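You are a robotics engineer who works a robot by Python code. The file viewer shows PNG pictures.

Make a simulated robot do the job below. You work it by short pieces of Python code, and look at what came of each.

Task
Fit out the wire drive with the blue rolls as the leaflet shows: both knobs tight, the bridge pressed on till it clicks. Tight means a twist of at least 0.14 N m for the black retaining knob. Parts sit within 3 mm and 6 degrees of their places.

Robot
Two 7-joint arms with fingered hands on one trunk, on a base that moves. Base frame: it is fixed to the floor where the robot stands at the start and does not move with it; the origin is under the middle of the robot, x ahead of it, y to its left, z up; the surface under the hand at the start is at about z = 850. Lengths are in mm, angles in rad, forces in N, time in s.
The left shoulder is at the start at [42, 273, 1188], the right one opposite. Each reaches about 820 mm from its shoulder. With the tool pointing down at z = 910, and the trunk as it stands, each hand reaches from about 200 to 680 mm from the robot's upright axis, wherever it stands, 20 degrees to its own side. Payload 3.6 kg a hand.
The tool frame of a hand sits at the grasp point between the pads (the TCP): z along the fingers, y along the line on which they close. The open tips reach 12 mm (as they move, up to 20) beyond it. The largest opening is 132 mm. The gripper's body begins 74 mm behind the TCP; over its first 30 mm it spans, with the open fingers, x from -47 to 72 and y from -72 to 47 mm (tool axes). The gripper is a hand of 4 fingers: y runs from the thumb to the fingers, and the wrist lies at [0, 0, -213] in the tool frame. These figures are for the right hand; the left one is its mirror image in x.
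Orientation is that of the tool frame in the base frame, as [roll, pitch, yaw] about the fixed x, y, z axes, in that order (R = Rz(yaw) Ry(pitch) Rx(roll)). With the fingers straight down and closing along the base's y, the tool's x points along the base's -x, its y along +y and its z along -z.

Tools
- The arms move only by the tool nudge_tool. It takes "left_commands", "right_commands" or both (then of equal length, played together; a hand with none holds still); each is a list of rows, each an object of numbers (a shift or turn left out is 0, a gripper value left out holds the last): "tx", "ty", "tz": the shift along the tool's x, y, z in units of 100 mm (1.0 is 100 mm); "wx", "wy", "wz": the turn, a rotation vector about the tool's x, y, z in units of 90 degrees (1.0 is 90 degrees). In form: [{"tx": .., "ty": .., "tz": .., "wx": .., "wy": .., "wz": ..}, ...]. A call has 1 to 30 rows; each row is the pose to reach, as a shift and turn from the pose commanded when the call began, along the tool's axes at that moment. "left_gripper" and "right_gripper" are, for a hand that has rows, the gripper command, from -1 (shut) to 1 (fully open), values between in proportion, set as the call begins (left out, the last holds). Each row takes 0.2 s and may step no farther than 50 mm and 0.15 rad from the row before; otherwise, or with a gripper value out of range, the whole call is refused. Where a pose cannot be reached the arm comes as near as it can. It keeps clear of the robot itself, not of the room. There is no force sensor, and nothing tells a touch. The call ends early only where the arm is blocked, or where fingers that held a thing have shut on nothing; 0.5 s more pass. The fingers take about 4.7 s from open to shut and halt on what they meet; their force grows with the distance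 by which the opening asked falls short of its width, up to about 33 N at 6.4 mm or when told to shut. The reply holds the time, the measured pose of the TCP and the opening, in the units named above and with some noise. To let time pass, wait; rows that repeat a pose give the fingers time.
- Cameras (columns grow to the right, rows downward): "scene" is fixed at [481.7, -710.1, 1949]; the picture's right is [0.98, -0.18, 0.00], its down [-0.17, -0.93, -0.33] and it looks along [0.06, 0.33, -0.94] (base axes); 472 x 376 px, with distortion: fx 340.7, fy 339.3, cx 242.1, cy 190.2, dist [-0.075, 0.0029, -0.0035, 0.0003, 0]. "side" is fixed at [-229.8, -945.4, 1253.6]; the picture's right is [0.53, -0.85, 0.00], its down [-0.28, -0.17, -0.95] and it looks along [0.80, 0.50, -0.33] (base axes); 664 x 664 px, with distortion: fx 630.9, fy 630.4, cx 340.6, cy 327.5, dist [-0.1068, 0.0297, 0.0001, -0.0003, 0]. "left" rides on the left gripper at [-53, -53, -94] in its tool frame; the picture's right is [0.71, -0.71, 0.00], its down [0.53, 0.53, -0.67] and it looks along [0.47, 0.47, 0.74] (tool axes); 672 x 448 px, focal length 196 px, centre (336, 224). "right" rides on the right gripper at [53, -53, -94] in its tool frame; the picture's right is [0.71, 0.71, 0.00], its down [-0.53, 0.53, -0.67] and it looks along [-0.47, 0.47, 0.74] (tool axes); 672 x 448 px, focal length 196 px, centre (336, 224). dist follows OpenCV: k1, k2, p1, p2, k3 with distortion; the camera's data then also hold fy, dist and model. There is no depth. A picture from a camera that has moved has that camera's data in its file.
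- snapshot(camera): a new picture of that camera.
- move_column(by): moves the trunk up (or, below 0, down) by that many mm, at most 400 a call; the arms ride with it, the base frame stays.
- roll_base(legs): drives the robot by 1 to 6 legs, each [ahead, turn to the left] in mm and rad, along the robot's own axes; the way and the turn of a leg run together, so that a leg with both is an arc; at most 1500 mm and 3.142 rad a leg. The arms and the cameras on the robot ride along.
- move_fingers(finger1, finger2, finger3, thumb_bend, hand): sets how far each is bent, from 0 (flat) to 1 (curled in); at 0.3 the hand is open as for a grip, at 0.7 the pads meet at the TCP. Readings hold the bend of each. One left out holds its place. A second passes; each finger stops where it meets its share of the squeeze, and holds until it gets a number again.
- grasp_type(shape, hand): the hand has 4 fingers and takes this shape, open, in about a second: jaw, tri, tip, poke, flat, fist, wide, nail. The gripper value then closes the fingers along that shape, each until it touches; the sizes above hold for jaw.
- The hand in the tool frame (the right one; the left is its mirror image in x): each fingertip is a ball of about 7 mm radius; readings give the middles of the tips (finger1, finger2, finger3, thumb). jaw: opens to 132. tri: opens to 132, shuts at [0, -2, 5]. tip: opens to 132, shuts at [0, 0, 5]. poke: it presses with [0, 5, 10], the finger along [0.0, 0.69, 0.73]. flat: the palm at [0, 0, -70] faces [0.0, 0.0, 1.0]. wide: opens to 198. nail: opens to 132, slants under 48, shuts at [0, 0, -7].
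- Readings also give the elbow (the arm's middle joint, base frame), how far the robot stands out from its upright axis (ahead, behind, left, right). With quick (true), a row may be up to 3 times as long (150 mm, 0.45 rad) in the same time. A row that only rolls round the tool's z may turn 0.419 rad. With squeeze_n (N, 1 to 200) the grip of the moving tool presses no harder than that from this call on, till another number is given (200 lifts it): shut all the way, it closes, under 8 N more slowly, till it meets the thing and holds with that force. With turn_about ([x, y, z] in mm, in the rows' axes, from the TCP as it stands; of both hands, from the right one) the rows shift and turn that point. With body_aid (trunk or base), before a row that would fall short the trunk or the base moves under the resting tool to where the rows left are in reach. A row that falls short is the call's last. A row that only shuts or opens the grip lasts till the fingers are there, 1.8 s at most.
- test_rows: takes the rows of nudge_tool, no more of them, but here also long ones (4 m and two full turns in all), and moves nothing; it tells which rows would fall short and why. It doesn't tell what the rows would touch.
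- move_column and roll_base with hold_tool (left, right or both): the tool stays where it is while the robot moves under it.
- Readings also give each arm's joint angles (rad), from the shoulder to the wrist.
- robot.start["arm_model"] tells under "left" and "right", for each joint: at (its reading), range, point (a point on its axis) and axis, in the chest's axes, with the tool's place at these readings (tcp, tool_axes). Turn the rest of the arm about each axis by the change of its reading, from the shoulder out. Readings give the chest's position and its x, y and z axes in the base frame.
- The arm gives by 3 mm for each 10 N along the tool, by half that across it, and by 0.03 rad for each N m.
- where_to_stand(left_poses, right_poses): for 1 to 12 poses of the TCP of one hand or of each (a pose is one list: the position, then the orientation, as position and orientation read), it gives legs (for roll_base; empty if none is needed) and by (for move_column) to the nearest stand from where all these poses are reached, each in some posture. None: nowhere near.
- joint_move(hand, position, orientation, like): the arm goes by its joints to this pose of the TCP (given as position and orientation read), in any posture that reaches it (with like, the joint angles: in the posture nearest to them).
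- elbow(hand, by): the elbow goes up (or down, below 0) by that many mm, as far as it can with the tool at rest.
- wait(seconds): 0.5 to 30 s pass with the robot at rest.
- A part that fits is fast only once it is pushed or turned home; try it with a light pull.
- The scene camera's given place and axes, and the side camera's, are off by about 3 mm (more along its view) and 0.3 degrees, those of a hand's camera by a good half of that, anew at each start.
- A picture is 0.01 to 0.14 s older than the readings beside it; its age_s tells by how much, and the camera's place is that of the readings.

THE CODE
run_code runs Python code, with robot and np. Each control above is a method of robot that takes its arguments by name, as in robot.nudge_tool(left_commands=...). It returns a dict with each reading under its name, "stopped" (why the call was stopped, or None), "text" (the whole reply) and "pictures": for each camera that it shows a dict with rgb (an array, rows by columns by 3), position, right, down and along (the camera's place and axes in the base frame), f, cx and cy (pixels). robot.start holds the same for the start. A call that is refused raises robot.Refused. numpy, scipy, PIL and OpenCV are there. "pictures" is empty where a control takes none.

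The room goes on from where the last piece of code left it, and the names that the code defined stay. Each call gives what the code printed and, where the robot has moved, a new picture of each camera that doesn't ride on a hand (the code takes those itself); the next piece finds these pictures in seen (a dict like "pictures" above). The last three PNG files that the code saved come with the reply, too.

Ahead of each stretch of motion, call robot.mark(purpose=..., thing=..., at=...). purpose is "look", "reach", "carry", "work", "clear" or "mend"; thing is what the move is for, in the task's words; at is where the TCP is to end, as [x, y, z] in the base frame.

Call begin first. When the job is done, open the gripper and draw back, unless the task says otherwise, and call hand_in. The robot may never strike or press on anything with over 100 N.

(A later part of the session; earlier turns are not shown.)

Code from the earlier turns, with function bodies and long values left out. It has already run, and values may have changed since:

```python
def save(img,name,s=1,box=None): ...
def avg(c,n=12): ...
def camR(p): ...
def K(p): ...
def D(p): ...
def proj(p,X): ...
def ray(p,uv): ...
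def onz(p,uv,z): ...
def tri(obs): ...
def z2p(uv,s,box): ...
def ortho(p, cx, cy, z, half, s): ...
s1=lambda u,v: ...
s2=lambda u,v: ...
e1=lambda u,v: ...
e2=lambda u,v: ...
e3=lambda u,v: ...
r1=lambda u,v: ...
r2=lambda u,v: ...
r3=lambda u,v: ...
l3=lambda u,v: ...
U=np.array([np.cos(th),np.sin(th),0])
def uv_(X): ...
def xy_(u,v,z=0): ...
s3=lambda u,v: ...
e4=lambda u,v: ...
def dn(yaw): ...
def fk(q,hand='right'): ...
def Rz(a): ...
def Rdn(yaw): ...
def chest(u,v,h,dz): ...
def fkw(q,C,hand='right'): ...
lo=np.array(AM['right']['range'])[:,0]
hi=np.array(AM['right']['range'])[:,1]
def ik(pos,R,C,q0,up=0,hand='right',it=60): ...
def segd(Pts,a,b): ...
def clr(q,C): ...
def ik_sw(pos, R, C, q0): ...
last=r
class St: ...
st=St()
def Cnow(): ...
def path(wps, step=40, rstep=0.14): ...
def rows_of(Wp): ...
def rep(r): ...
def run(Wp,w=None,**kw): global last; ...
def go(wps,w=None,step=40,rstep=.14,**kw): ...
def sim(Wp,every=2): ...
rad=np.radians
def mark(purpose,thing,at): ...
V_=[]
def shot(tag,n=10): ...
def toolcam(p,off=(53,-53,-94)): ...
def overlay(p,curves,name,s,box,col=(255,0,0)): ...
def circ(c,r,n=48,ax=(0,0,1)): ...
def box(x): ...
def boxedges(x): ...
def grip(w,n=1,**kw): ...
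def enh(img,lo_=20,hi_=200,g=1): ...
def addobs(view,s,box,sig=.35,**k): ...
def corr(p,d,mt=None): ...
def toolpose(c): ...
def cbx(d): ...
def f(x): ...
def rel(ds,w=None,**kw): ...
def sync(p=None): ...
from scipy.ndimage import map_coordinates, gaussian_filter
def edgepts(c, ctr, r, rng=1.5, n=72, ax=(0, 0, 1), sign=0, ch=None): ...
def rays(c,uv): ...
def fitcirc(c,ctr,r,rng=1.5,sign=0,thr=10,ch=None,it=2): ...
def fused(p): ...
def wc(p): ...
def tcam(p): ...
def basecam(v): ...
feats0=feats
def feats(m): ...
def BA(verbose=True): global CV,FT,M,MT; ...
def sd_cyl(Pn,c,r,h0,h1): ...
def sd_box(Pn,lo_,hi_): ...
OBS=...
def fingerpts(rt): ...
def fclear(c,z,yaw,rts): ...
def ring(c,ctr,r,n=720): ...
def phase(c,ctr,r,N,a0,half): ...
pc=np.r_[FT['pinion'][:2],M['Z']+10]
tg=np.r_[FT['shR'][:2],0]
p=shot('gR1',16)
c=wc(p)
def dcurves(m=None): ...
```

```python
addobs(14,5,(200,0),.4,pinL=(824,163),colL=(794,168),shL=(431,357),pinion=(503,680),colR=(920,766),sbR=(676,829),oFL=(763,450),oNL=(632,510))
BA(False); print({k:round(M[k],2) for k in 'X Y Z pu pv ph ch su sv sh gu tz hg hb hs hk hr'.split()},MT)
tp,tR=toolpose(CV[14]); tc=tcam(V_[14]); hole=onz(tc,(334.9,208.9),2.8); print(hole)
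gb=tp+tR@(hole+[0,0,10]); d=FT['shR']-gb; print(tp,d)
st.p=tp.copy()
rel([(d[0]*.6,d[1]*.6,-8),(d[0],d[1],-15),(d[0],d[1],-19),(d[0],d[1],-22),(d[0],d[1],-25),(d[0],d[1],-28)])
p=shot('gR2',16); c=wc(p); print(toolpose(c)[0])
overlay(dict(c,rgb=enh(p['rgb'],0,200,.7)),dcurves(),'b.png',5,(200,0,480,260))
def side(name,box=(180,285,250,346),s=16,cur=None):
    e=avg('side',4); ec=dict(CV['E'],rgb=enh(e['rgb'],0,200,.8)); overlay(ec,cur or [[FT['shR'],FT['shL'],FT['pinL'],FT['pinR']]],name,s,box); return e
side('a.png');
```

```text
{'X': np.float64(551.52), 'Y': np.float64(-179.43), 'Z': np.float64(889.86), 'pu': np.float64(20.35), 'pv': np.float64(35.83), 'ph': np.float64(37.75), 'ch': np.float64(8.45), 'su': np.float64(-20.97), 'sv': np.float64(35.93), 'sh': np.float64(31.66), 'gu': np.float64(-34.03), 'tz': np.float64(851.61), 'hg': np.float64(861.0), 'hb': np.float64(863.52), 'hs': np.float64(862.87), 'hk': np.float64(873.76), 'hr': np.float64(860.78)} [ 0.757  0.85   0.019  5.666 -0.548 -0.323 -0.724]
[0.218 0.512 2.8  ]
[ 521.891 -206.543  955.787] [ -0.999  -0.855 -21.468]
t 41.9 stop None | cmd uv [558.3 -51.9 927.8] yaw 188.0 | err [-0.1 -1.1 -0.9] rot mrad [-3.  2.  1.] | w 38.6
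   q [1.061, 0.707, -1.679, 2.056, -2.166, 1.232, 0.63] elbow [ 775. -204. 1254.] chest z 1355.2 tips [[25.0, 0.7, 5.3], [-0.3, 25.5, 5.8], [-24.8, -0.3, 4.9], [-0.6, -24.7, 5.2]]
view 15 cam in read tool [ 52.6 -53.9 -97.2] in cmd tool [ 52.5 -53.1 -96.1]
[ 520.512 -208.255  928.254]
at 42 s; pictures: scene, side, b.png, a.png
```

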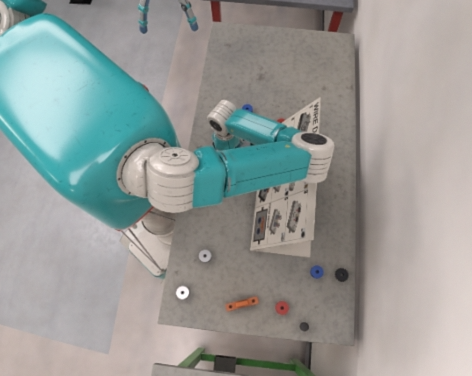

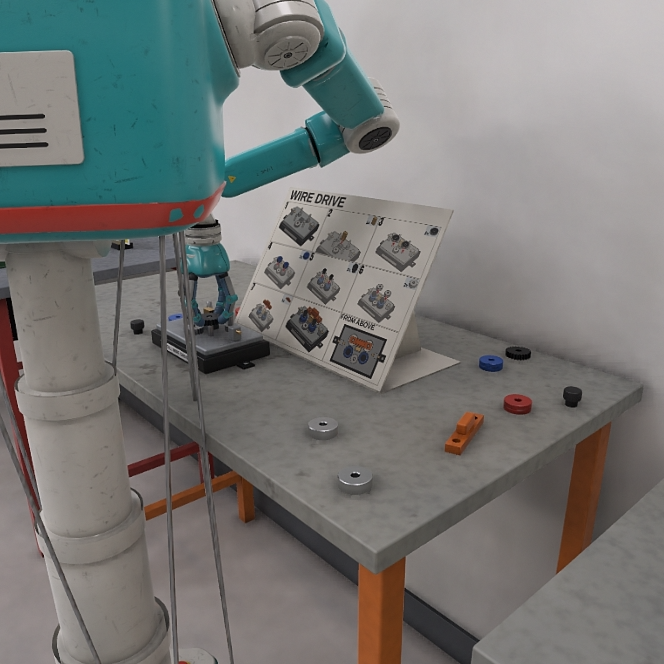

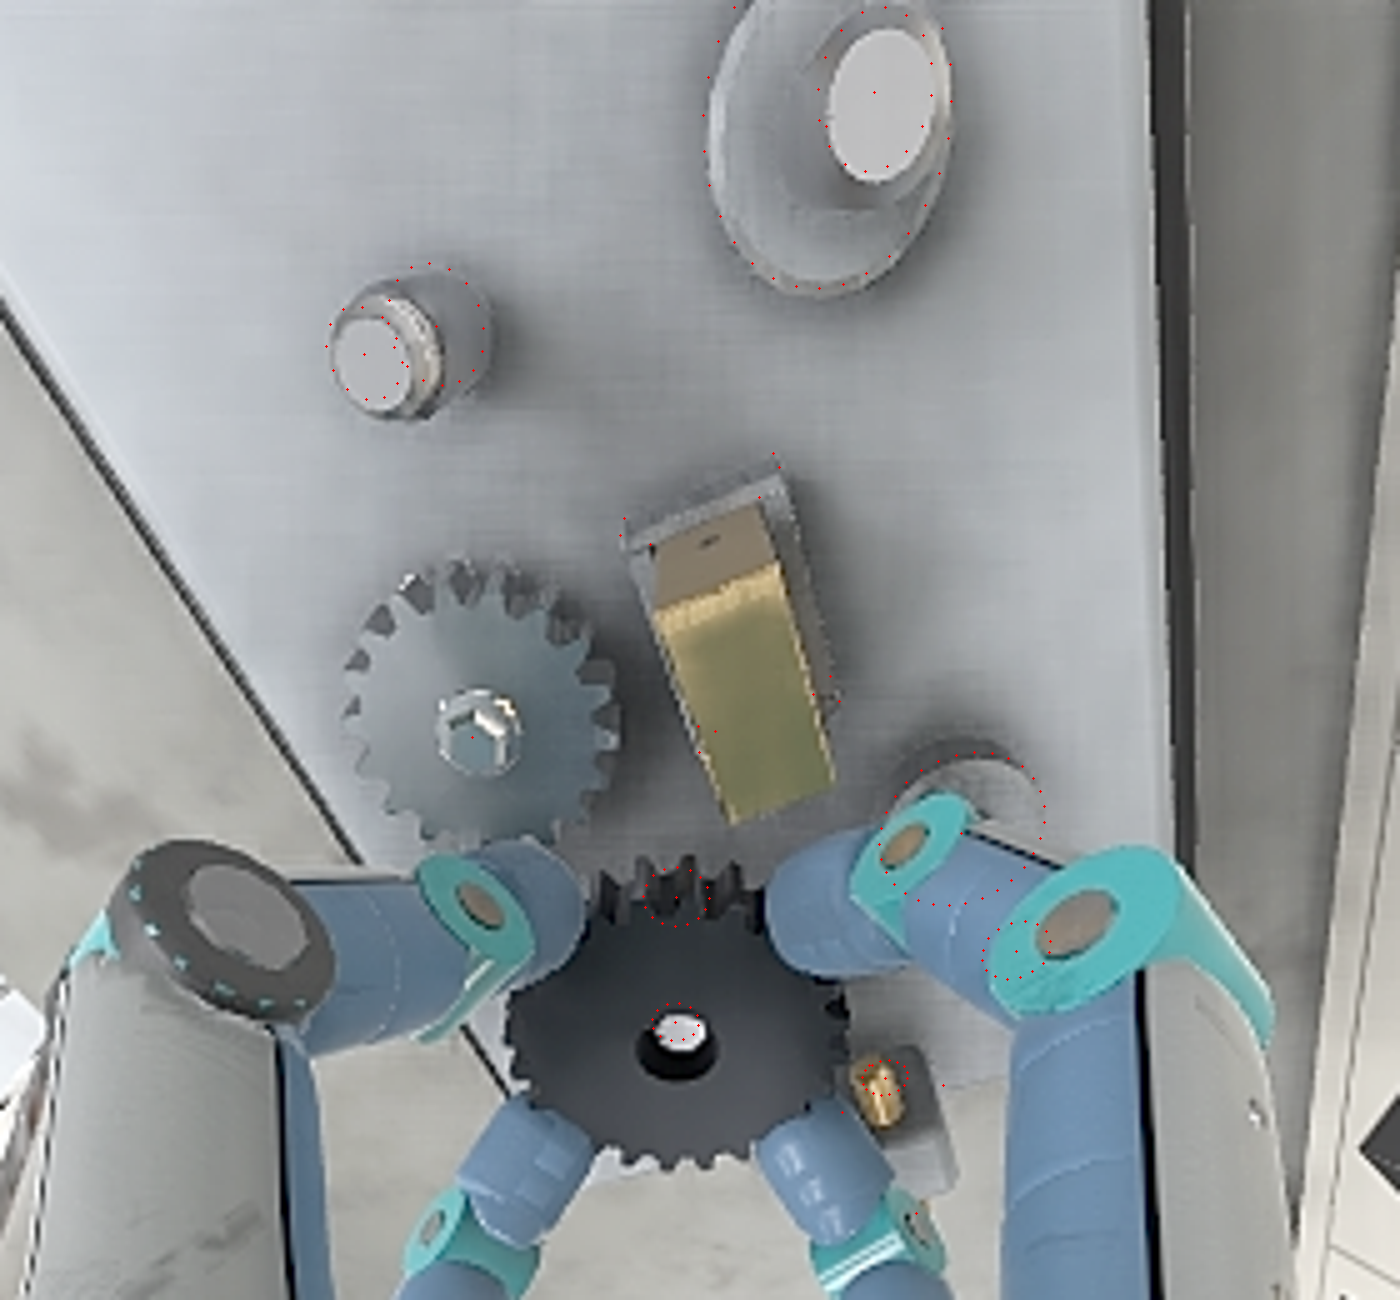

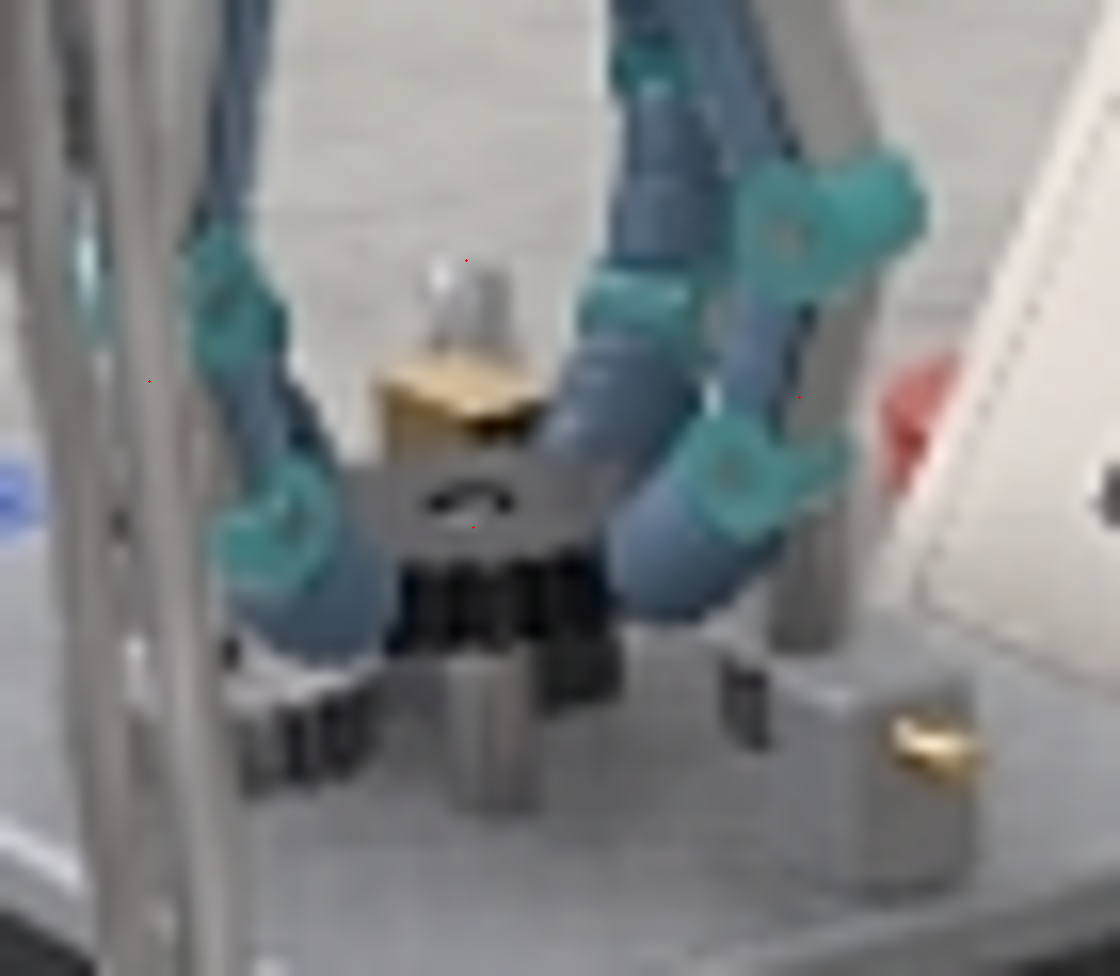

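```python
addobs(15,5,(200,0),.4,pinL=(882,106),shL=(372,363),pinion=(477,745),shR=(682,1031),oFL=(781,476),oNL=(626,544))
BA(False); print({k:round(float(M[k]),2) for k in 'X Y Z pu pv ph ch su sv sh gu tz hg hb hs hk hr'.split()},MT)
tp,tR=toolpose(CV[15]); tc=tcam(V_[15]); hole=onz(tc,(334.9,208.9),2.8); print(hole)
gb=tp+tR@(hole+[0,0,10]); d=FT['shR']-gb; print(tp,d)
st.p=tp.copy(); dz=921.3-tp[2]
rel([(d[0],d[1],dz*k/3) for k in (1,2,3)])
p=shot('gR3',12); c=wc(p); print(toolpose(c)[0])
save(enh(p['rgb'],0,200,.7),'b.png',7,(250,125,425,280))
side('a.png');
```

```text
{'X': 551.5, 'Y': -179.55, 'Z': 889.99, 'pu': 20.4, 'pv': 35.85, 'ph': 37.8, 'ch': 8.46, 'su': -20.81, 'sv': 36.01, 'sh': 31.89, 'gu': -33.97, 'tz': 851.68, 'hg': 861.07, 'hb': 863.64, 'hs': 863.04, 'hk': 873.89, 'hr': 860.92} [ 0.777  0.772 -0.044  5.745 -0.778 -0.51  -0.805]
[0.216 0.497 2.8  ]
[ 520.505 -207.597  927.916] [ 0.519 -0.063  6.76 ]
t 43.0 stop None | cmd uv [558.5 -52.1 921.3] yaw 188.0 | err [ 1.4 -0.3 -0.3] rot mrad [-2.  2.  1.] | w 39.2
   q [1.051, 0.703, -1.684, 2.037, -2.176, 1.22, 0.62] elbow [ 776. -206. 1250.] chest z 1355.1 tips [[24.1, 0.0, 3.5], [-0.3, 25.5, 5.8], [-25.8, 0.0, 4.6], [-0.6, -24.7, 5.2]]
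view 16 cam in read tool [ 52.7 -53.7 -94.9] in cmd tool [ 54.1 -53.3 -94.4]
[ 522.104 -207.857  921.201]
at 43 s; pictures: scene, side, b.png, a.png
```

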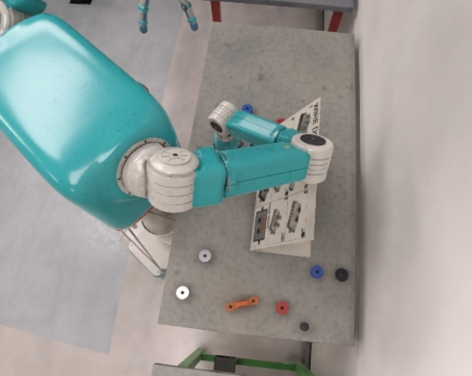

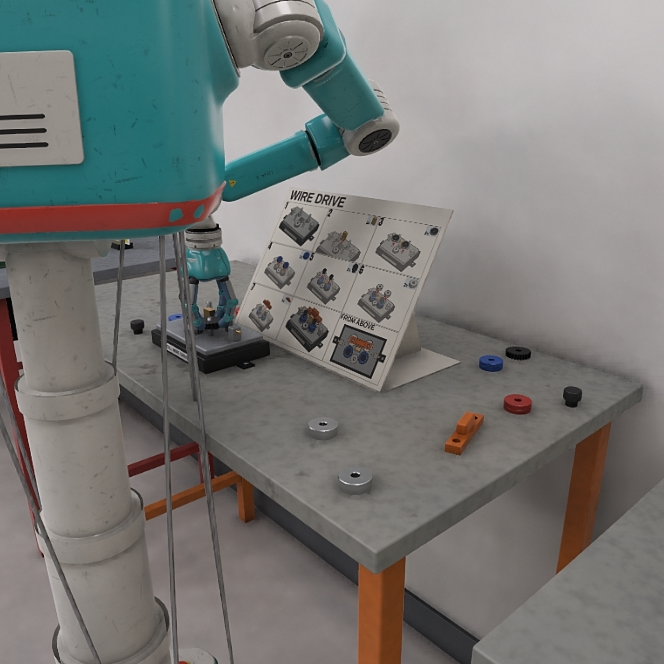

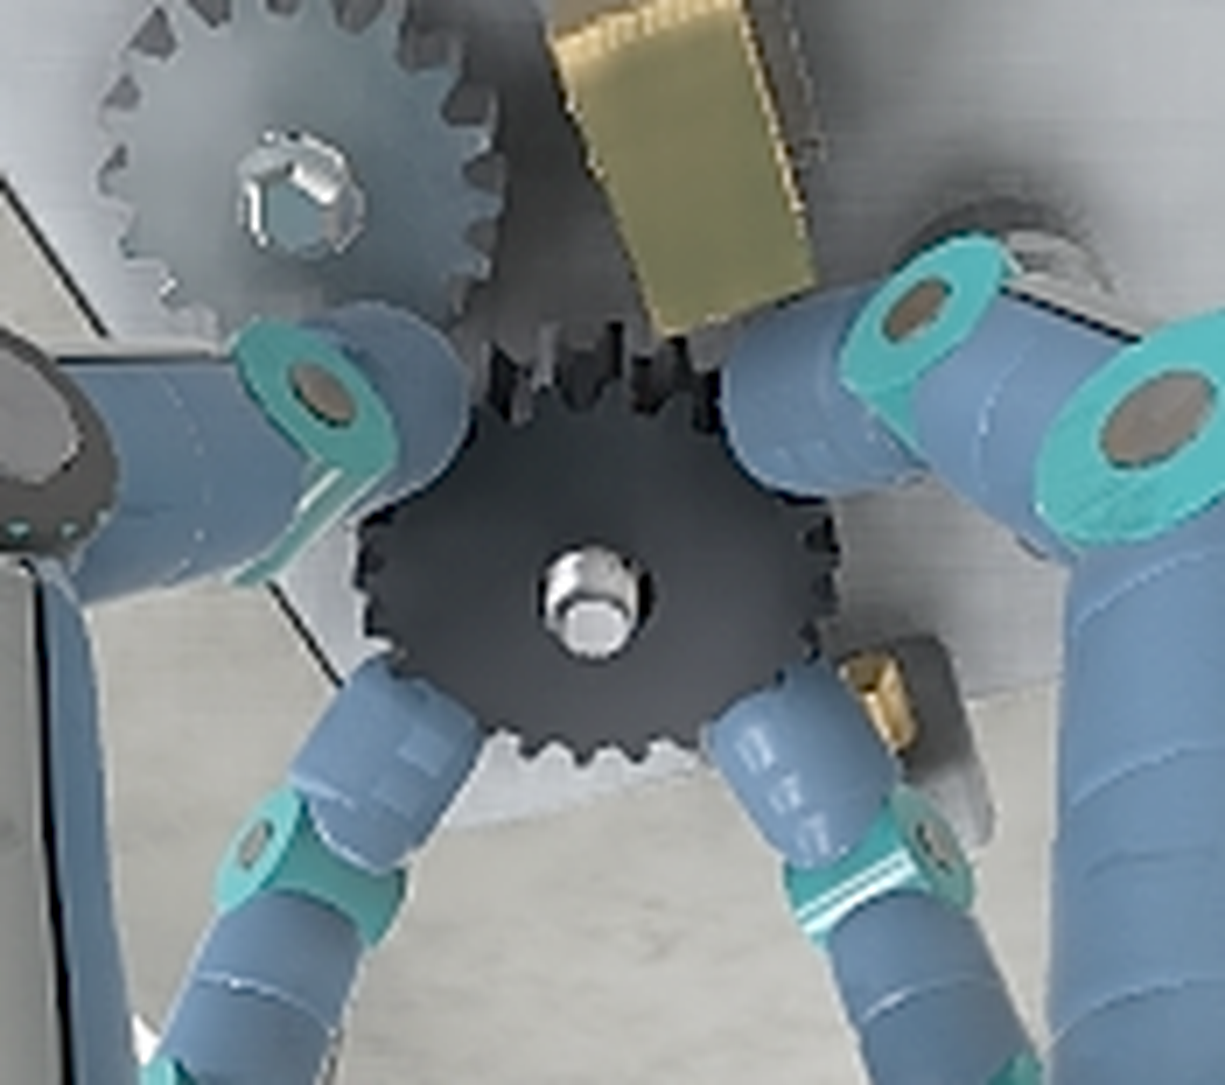

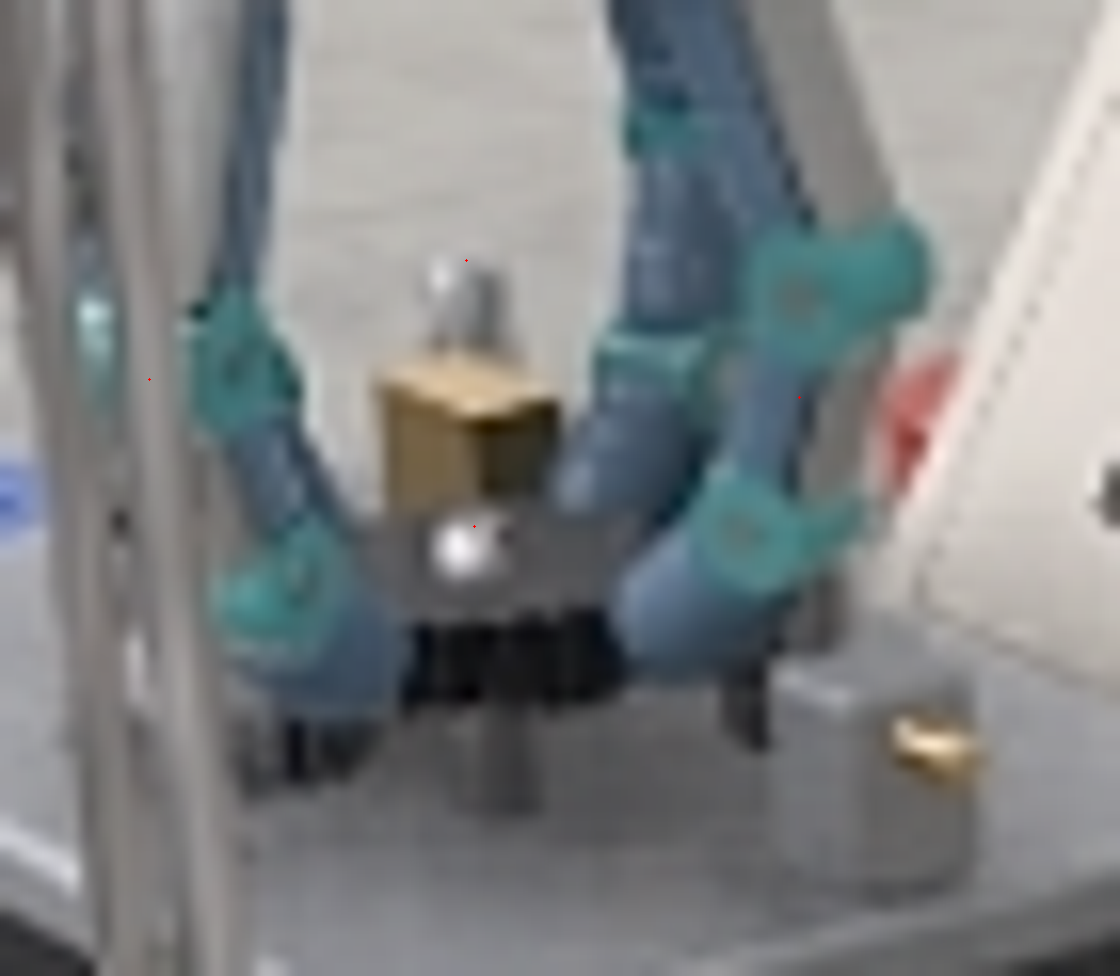

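```python
mark('clear','black gear',st.p+[0,0,40])
rel([(0,0,0),(0,0,0),(0,0,1),(0,0,5),(0,0,18),(0,0,40)],w=47)
p=shot('gR4',16); c=wc(p); print(toolpose(c)[0])
overlay(dict(c,rgb=enh(p['rgb'],0,200,.7)),[circ(FT['sbR']+[0,0,10],21.8)],'b.png',8,(270,100,410,220))
side('a.png',cur=[circ(FT['sbR']+[0,0,10],21.8),circ(FT['sbR'],21.8)]);
```

```text
t 45.4 stop None | cmd uv [558.5 -52.1 961.3] yaw 188.0 | err [ 1.3 -1.4  0.7] rot mrad [-2. -0.  1.] | w 47.2
   q [1.11, 0.75, -1.635, 2.136, -2.103, 1.279, 0.641] elbow [ 783. -207. 1274.] chest z 1355.2 tips [[30.0, 0.0, 4.0], [-0.1, 29.9, 5.4], [-30.5, -0.3, 4.6], [-0.4, -30.1, 4.5]]
view 17 cam in read tool [ 52.3 -54.3 -96. ] in cmd tool [ 53.3 -53.  -96.6]
[ 521.753 -208.669  962.761]
at 45 s; pictures: scene, side, b.png, a.png
```

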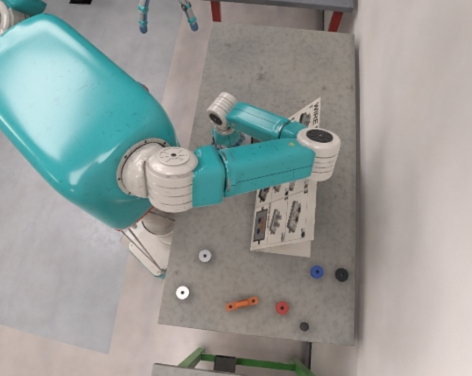

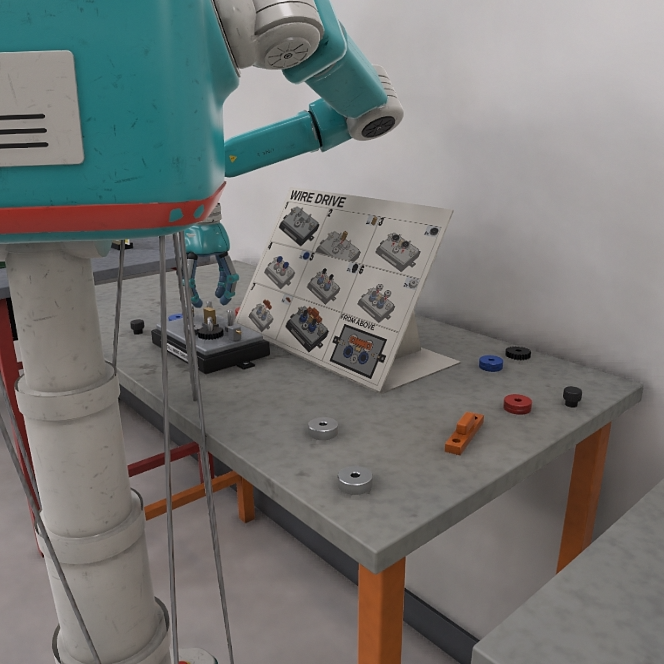

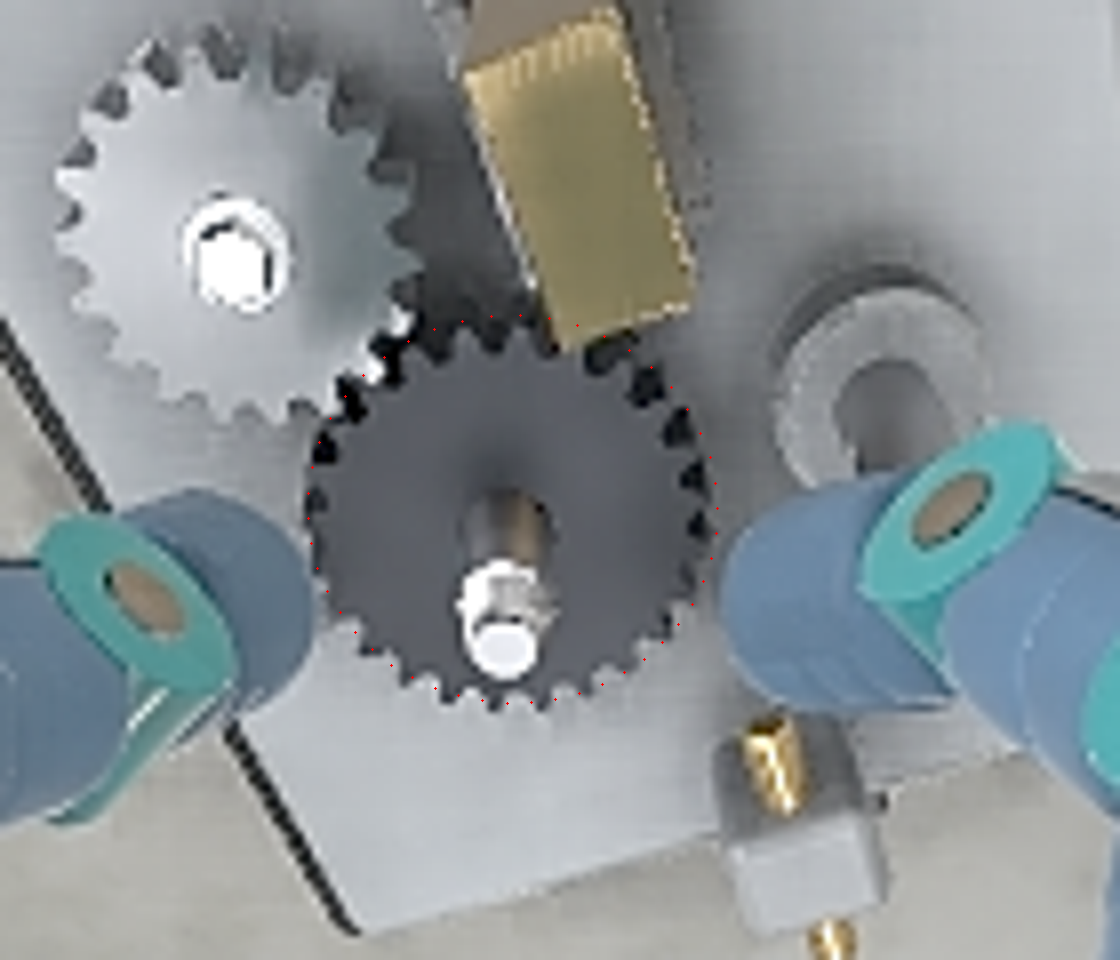

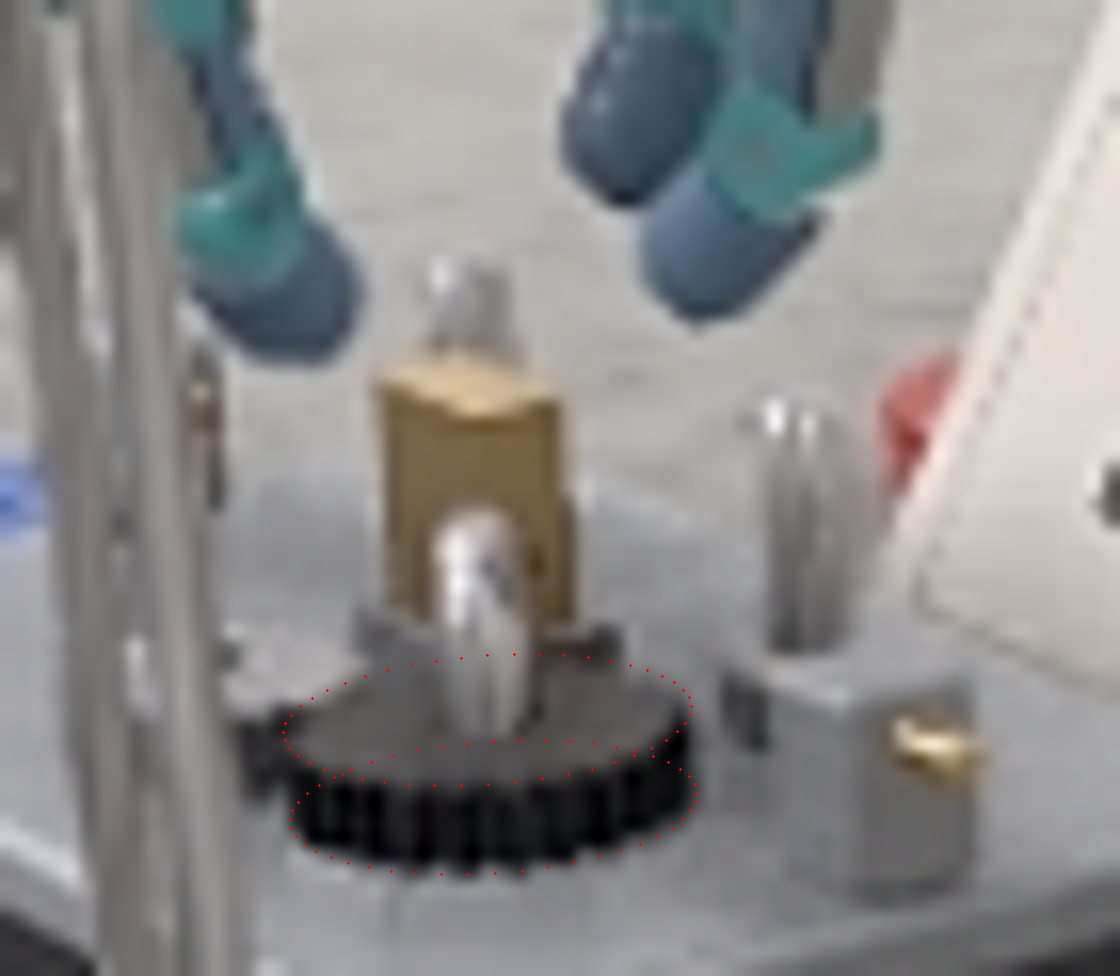

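```python
sync()
g=np.r_[FT['gear2'][:2],0]
wps=[(xy_(680,-150,1125),rad(194)),(xy_(820,-280,1170),rad(202)),(xy_(925,-380,1105),rad(208.5)),(g-4*U+[0,0,980],rad(208.5)),(g+[0,0,885],rad(208.5))]
Wp=path(wps,step=45)
def check(Wp):
    q=np.array(last['right_joint angles']);C=Cnow(); mc=1e9;me=0;mu=0;Q=[]
    for w in Wp:
        q,e=ik(w[:3],Rdn(w[3]),C,q); mc=min(mc,min(clr(q,C).values())); me=max(me,e); mu=max(mu,uv_(fkw(q,C)[0][3])[0]);Q.append(q)
    t=robot.test_rows(right_commands=rows_of(Wp))['text'].split('\n')[0]
    print('min leaflet clearance',mc,'ik err',round(me,1),'elbow max u',round(mu),'margin',np.minimum(np.array(Q)-lo,hi-np.array(Q)).min(0).round(2),t)
    return mc>25 and me<2 and mu<930 and t.startswith('every')
if check(Wp):
    mark('reach','black gear',g+[0,0,863]); run(Wp,w=56)
    p=shot('g2a',12); c=wc(p); tp=toolpose(c)[0]; h=fitcirc(c,FT['gear2'],5.1,3,sign=1); print(tp,h,h[0]-tp)
    save(enh(p['rgb'],0,150),'a.png',7,(250,125,425,280))
```

```text
sync [ 1.  -1.2  1.1]
min leaflet clearance 47 ik err 0.0 elbow max u 825 margin [1.63 0.42 0.56 0.02 0.79 0.71 0.98] every row is in reach
t 49.8 stop None | cmd uv [ 961.2 -407.1  885. ] yaw 208.5 | err [-1.6 -1.  -1.3] rot mrad [-4.  1. -1.] | w 56.5
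   q [0.745, 1.492, -1.92, 1.222, -0.812, 0.506, -1.986] elbow [ 804. -442. 1341.] chest z 1355.8 tips [[35.4, 0.4, 5.1], [-0.7, 34.5, 5.2], [-35.1, -0.5, 4.7], [0.0, -34.6, 4.8]]
view 18 cam in read tool [ 52.9 -53.1 -94.8] in cmd tool [ 51.3 -53.2 -93.2]
[ 805.343 -663.106  883.89 ] (array([ 806.592, -663.874,  861.071]), np.float64(5.07), 72, 0.1) [  1.249  -0.768 -22.819]
at 50 s; pictures: scene, side, a.png
```

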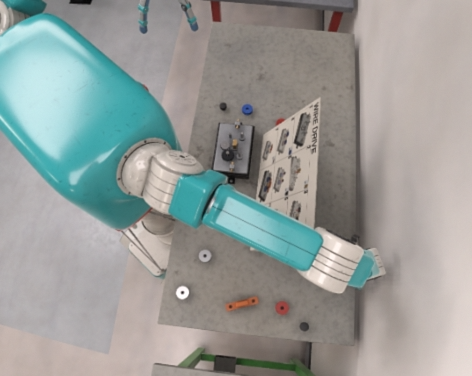

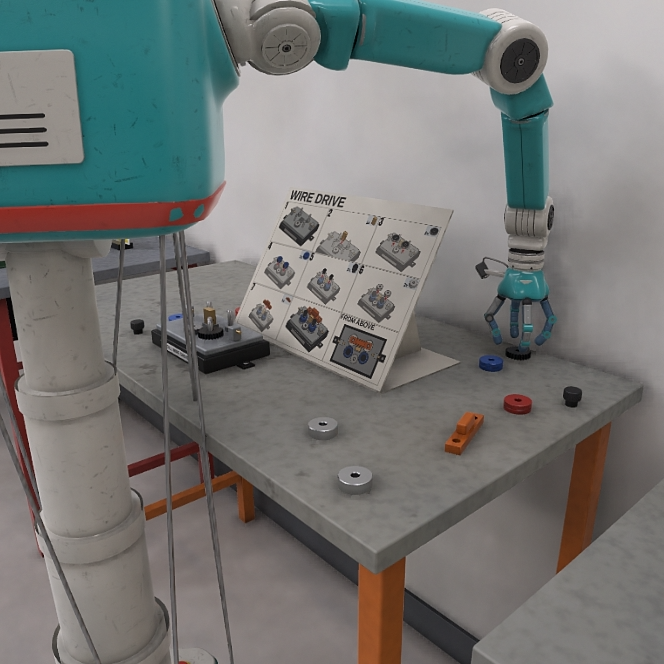

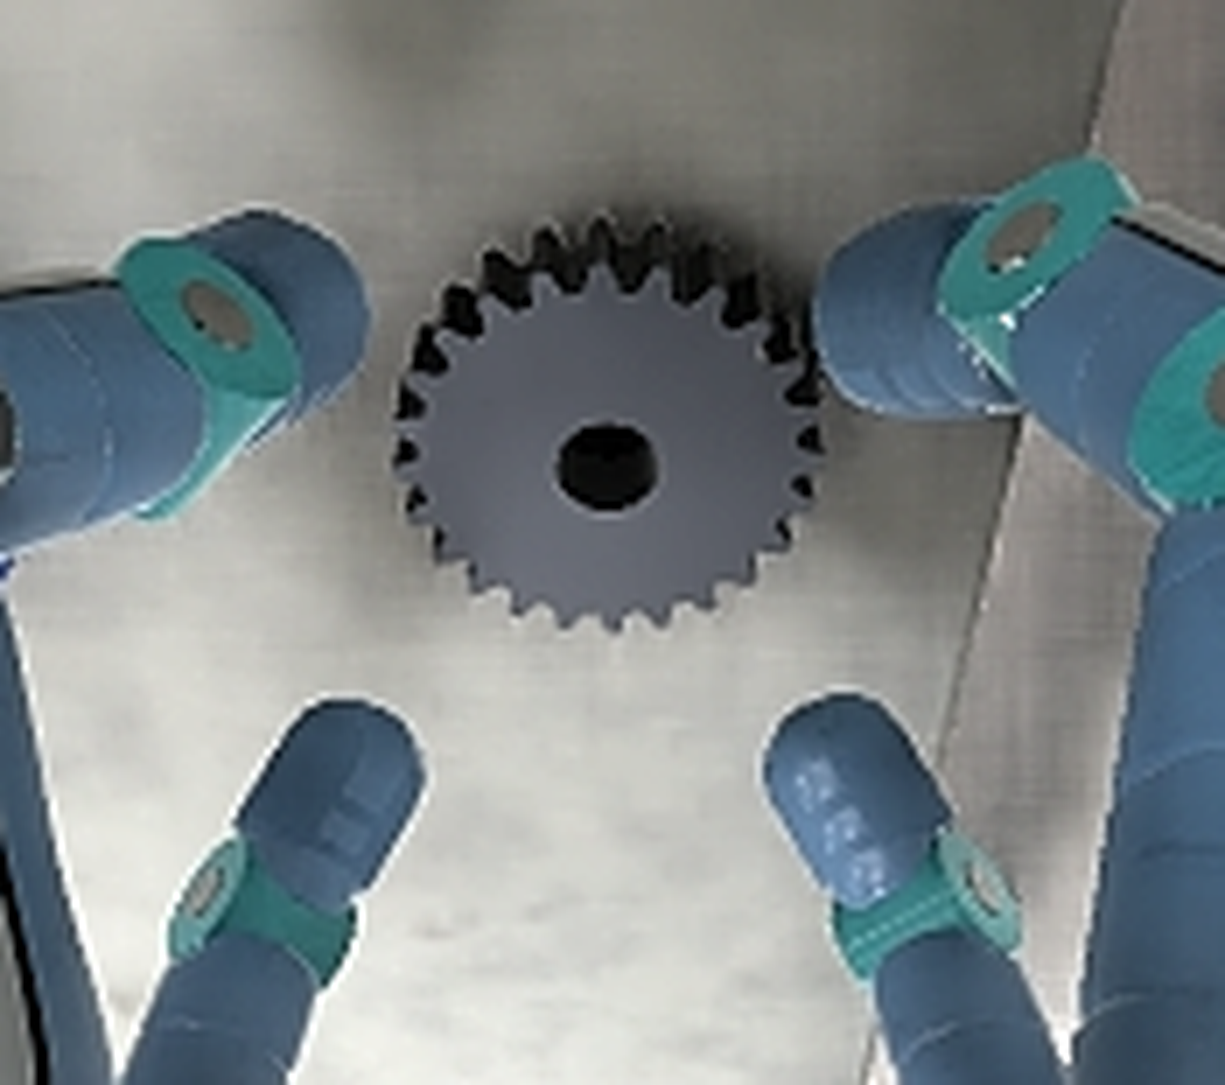

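```python
st.p=tp.copy(); d=h[0]-tp
go([(st.p+[d[0],d[1],-20.6],st.yaw)],step=12)
grip(33,squeeze_n=15)
p=shot('g2b',12); save(enh(p['rgb'],0,150),'a.png',7,(250,125,425,280))
hh=fitcirc(tcam(p),[0,0,2.5],5.1,3,sign=1); print(hh,phase(tcam(p),hh[0],20.5,24,-45,28))
```

```text
t 50.7 stop None | cmd uv [ 961.2 -409.1  863.3] yaw 208.5 | err [1.2 0.3 0.2] rot mrad [-4.  1. -3.] | w 56.5
   q [0.686, 1.433, -1.881, 1.141, -0.77, 0.504, -2.03] elbow [ 807. -439. 1321.] chest z 1355.8 tips [[35.4, 0.4, 5.1], [-0.7, 34.5, 5.2], [-35.1, -0.5, 4.7], [0.0, -34.6, 4.8]]
t 51.7 stop None | cmd uv [ 961.2 -409.1  863.3] yaw 208.5 | err [ 1.2  0.4 -0.1] rot mrad [-3. -0. -1.] | w 43.1
   q [0.686, 1.431, -1.881, 1.141, -0.77, 0.503, -2.03] elbow [ 807. -439. 1321.] chest z 1355.8 tips [[26.6, 0.0, 3.1], [0.0, 25.8, 3.8], [-24.9, 0.4, 3.8], [-0.1, -25.3, 4.2]]
view 19 cam in read tool [ 52.4 -53.4 -95.5] in cmd tool [ 53.8 -53.4 -95.2]
(array([-0.068,  0.202,  2.5  ]), np.float64(5.17), 72, 0.05) (np.float64(0.5), np.float64(5.1))
at 52 s; pictures: scene, side, a.png
```

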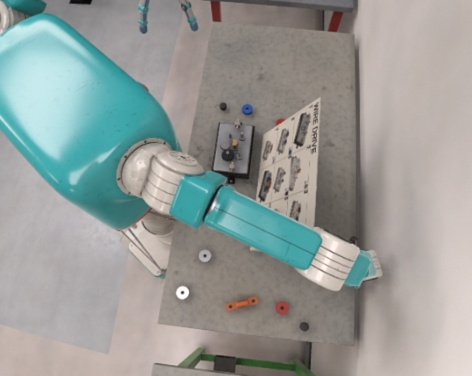

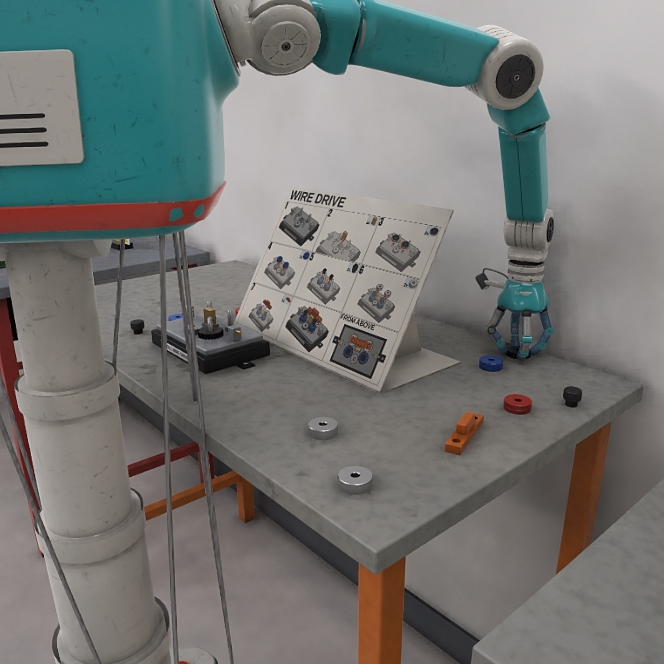

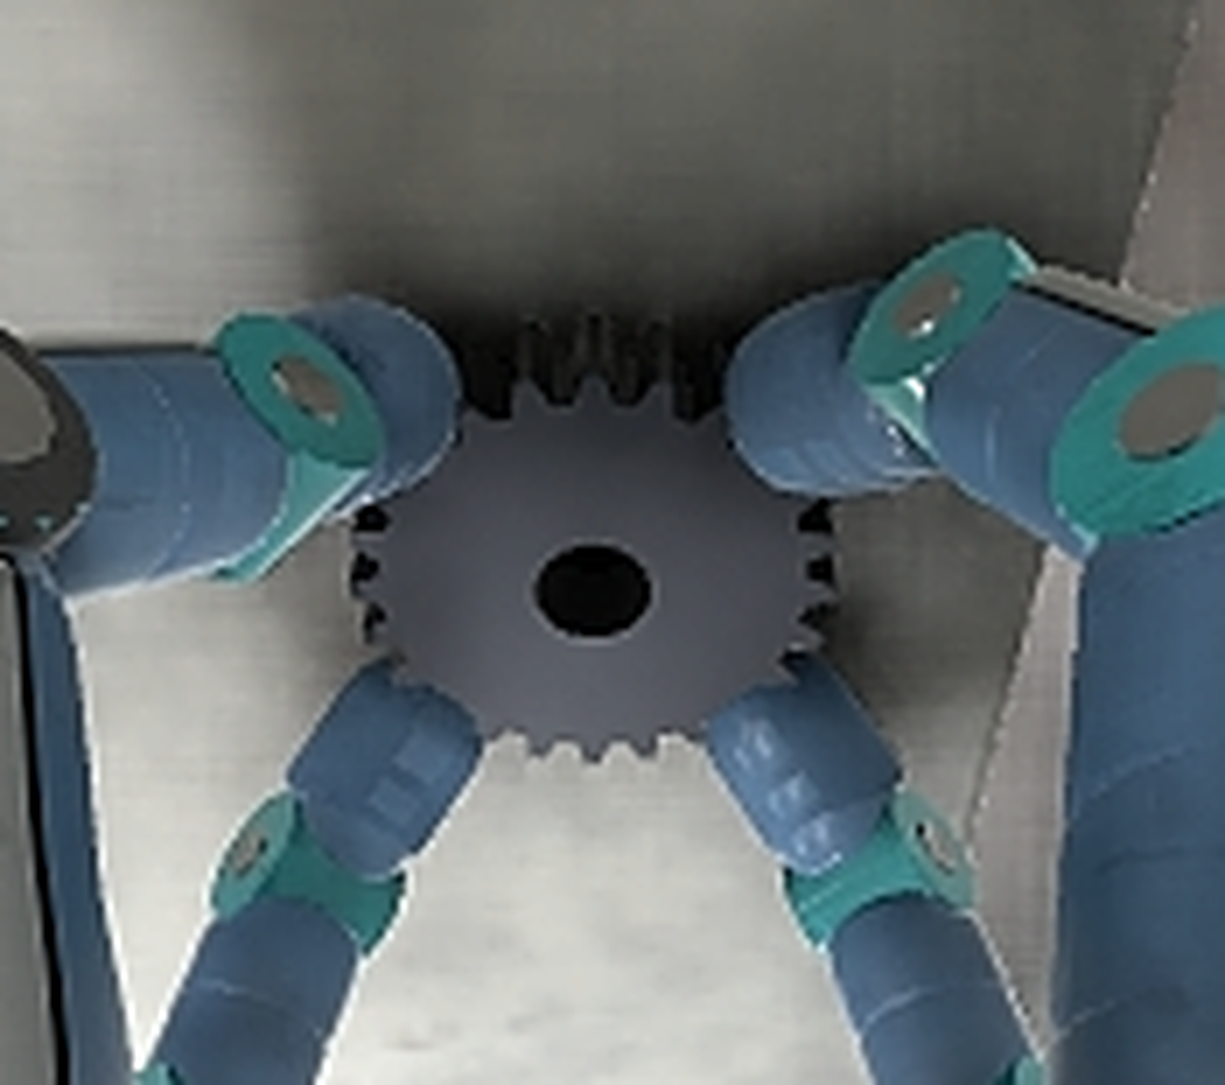

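```python
tg=np.r_[FT['shL'][:2],0]
mark('carry','black gear',tg+[0,0,920])
rel([(0,0,0),(0,0,0),(0,0,3),(-1,0,12),(-2,1,30),(-5,2,60)])
p=shot('g2c',12); save(enh(p['rgb'],0,150),'a.png',7,(250,125,425,280))
hh=fitcirc(tcam(p),[0,0,2.8],5.1,3,sign=1); print(hh,phase(tcam(p),hh[0],20.5,24,-45,28))
```

```text
t 53.4 stop None | cmd uv [ 955.9 -408.6  923.3] yaw 208.5 | err [0.3 1.8 0.1] rot mrad [-5. -1. -1.] | w 42.7
   q [0.846, 1.618, -1.953, 1.374, -0.939, 0.532, -1.876] elbow [ 798. -459. 1380.] chest z 1355.8 tips [[26.6, 0.0, 3.1], [0.0, 25.8, 3.8], [-24.9, 0.4, 3.8], [-0.1, -25.3, 4.2]]
view 20 cam in read tool [ 51.8 -53.9 -95.6] in cmd tool [ 53.1 -55.7 -95.4]
(array([-0.291,  0.446,  2.8  ]), np.float64(5.13), 60, 0.07) (np.float64(0.4), np.float64(4.5))
at 53 s; pictures: scene, side, a.png
```

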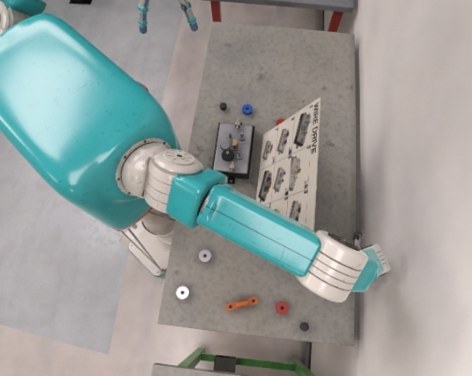

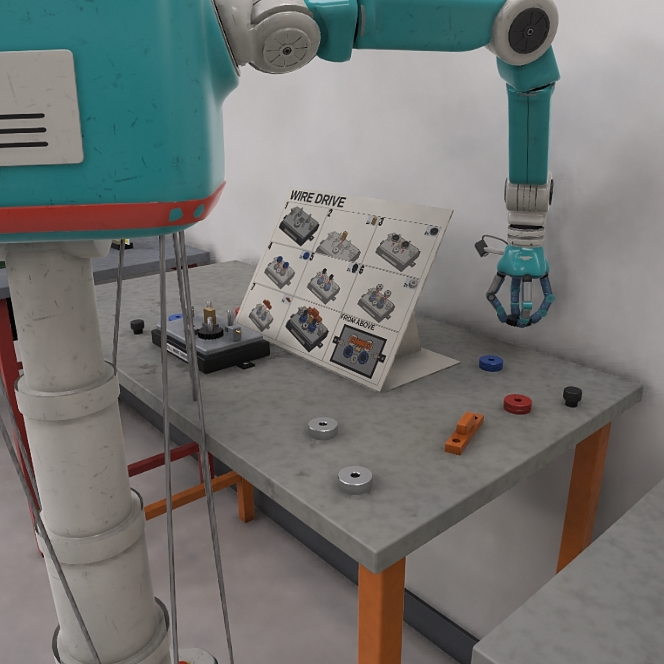

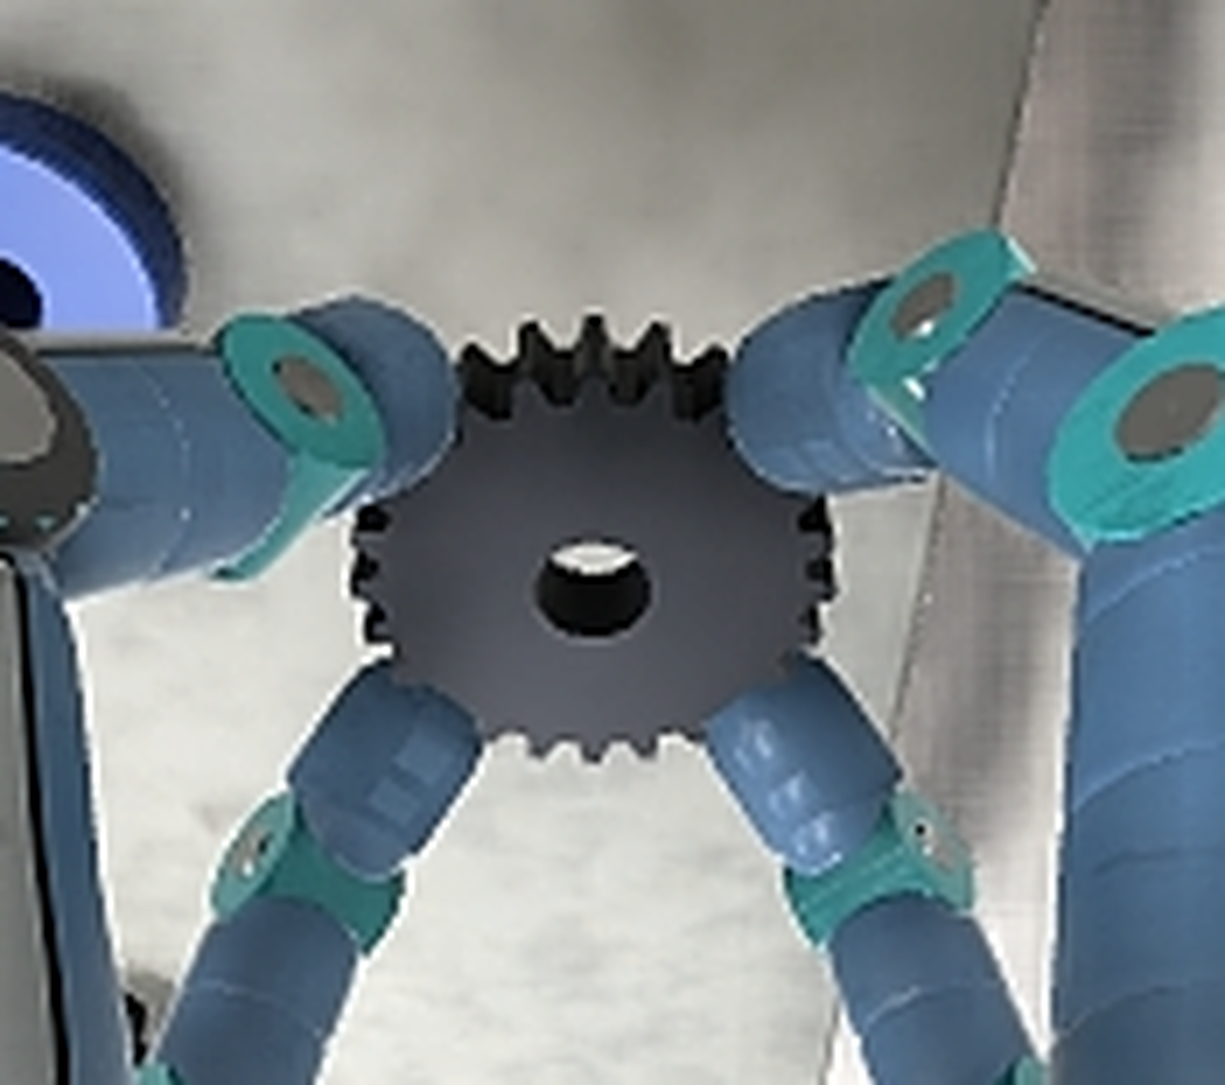

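```python
sync()
wps=[(xy_(925,-345,1110),rad(200)),(xy_(820,-215,1172),rad(182)),(xy_(670,-75,1118),rad(160)),(tg+[2,-2,990],rad(144)),(tg+[0,0,950],rad(144))]
Wp=path(wps,step=42)
if check(Wp):
    run(Wp)
    p=shot('gL1',16); c=wc(p); print(toolpose(c)[0]-tg)
    print(fitcirc(tcam(p),[0,0,2.5],5.1,1.5,sign=1))
    overlay(dict(c,rgb=enh(p['rgb'],0,200,.7)),dcurves(),'b.png',5,(200,0,480,260))
```

```text
sync [-0.1  1.7  0.4]
min leaflet clearance 50 ik err 0.0 elbow max u 821 margin [1.51 0.54 0.6  0.2  0.92 0.72 1.15] every row is in reach
t 58.3 stop None | cmd uv [559.   19.5 950. ] yaw 144.0 | err [ 0.9 -2.   0.3] rot mrad [2. 5. 4.] | w 42.5
   q [1.264, 0.595, -1.721, 1.857, -1.936, 1.127, 1.314] elbow [ 761. -147. 1302.] chest z 1355.5 tips [[26.6, 0.0, 3.1], [0.0, 25.8, 3.8], [-24.9, 0.4, 3.8], [-0.1, -25.3, 4.2]]
view 21 cam in read tool [ 52.7 -55.2 -94.4] in cmd tool [ 54.9 -54.5 -94.3]
[  1.239  -1.01  950.228]
(array([-0.153,  0.569,  2.5  ]), np.float64(4.9), 60, 0.11)
at 58 s; pictures: scene, side, b.png
```

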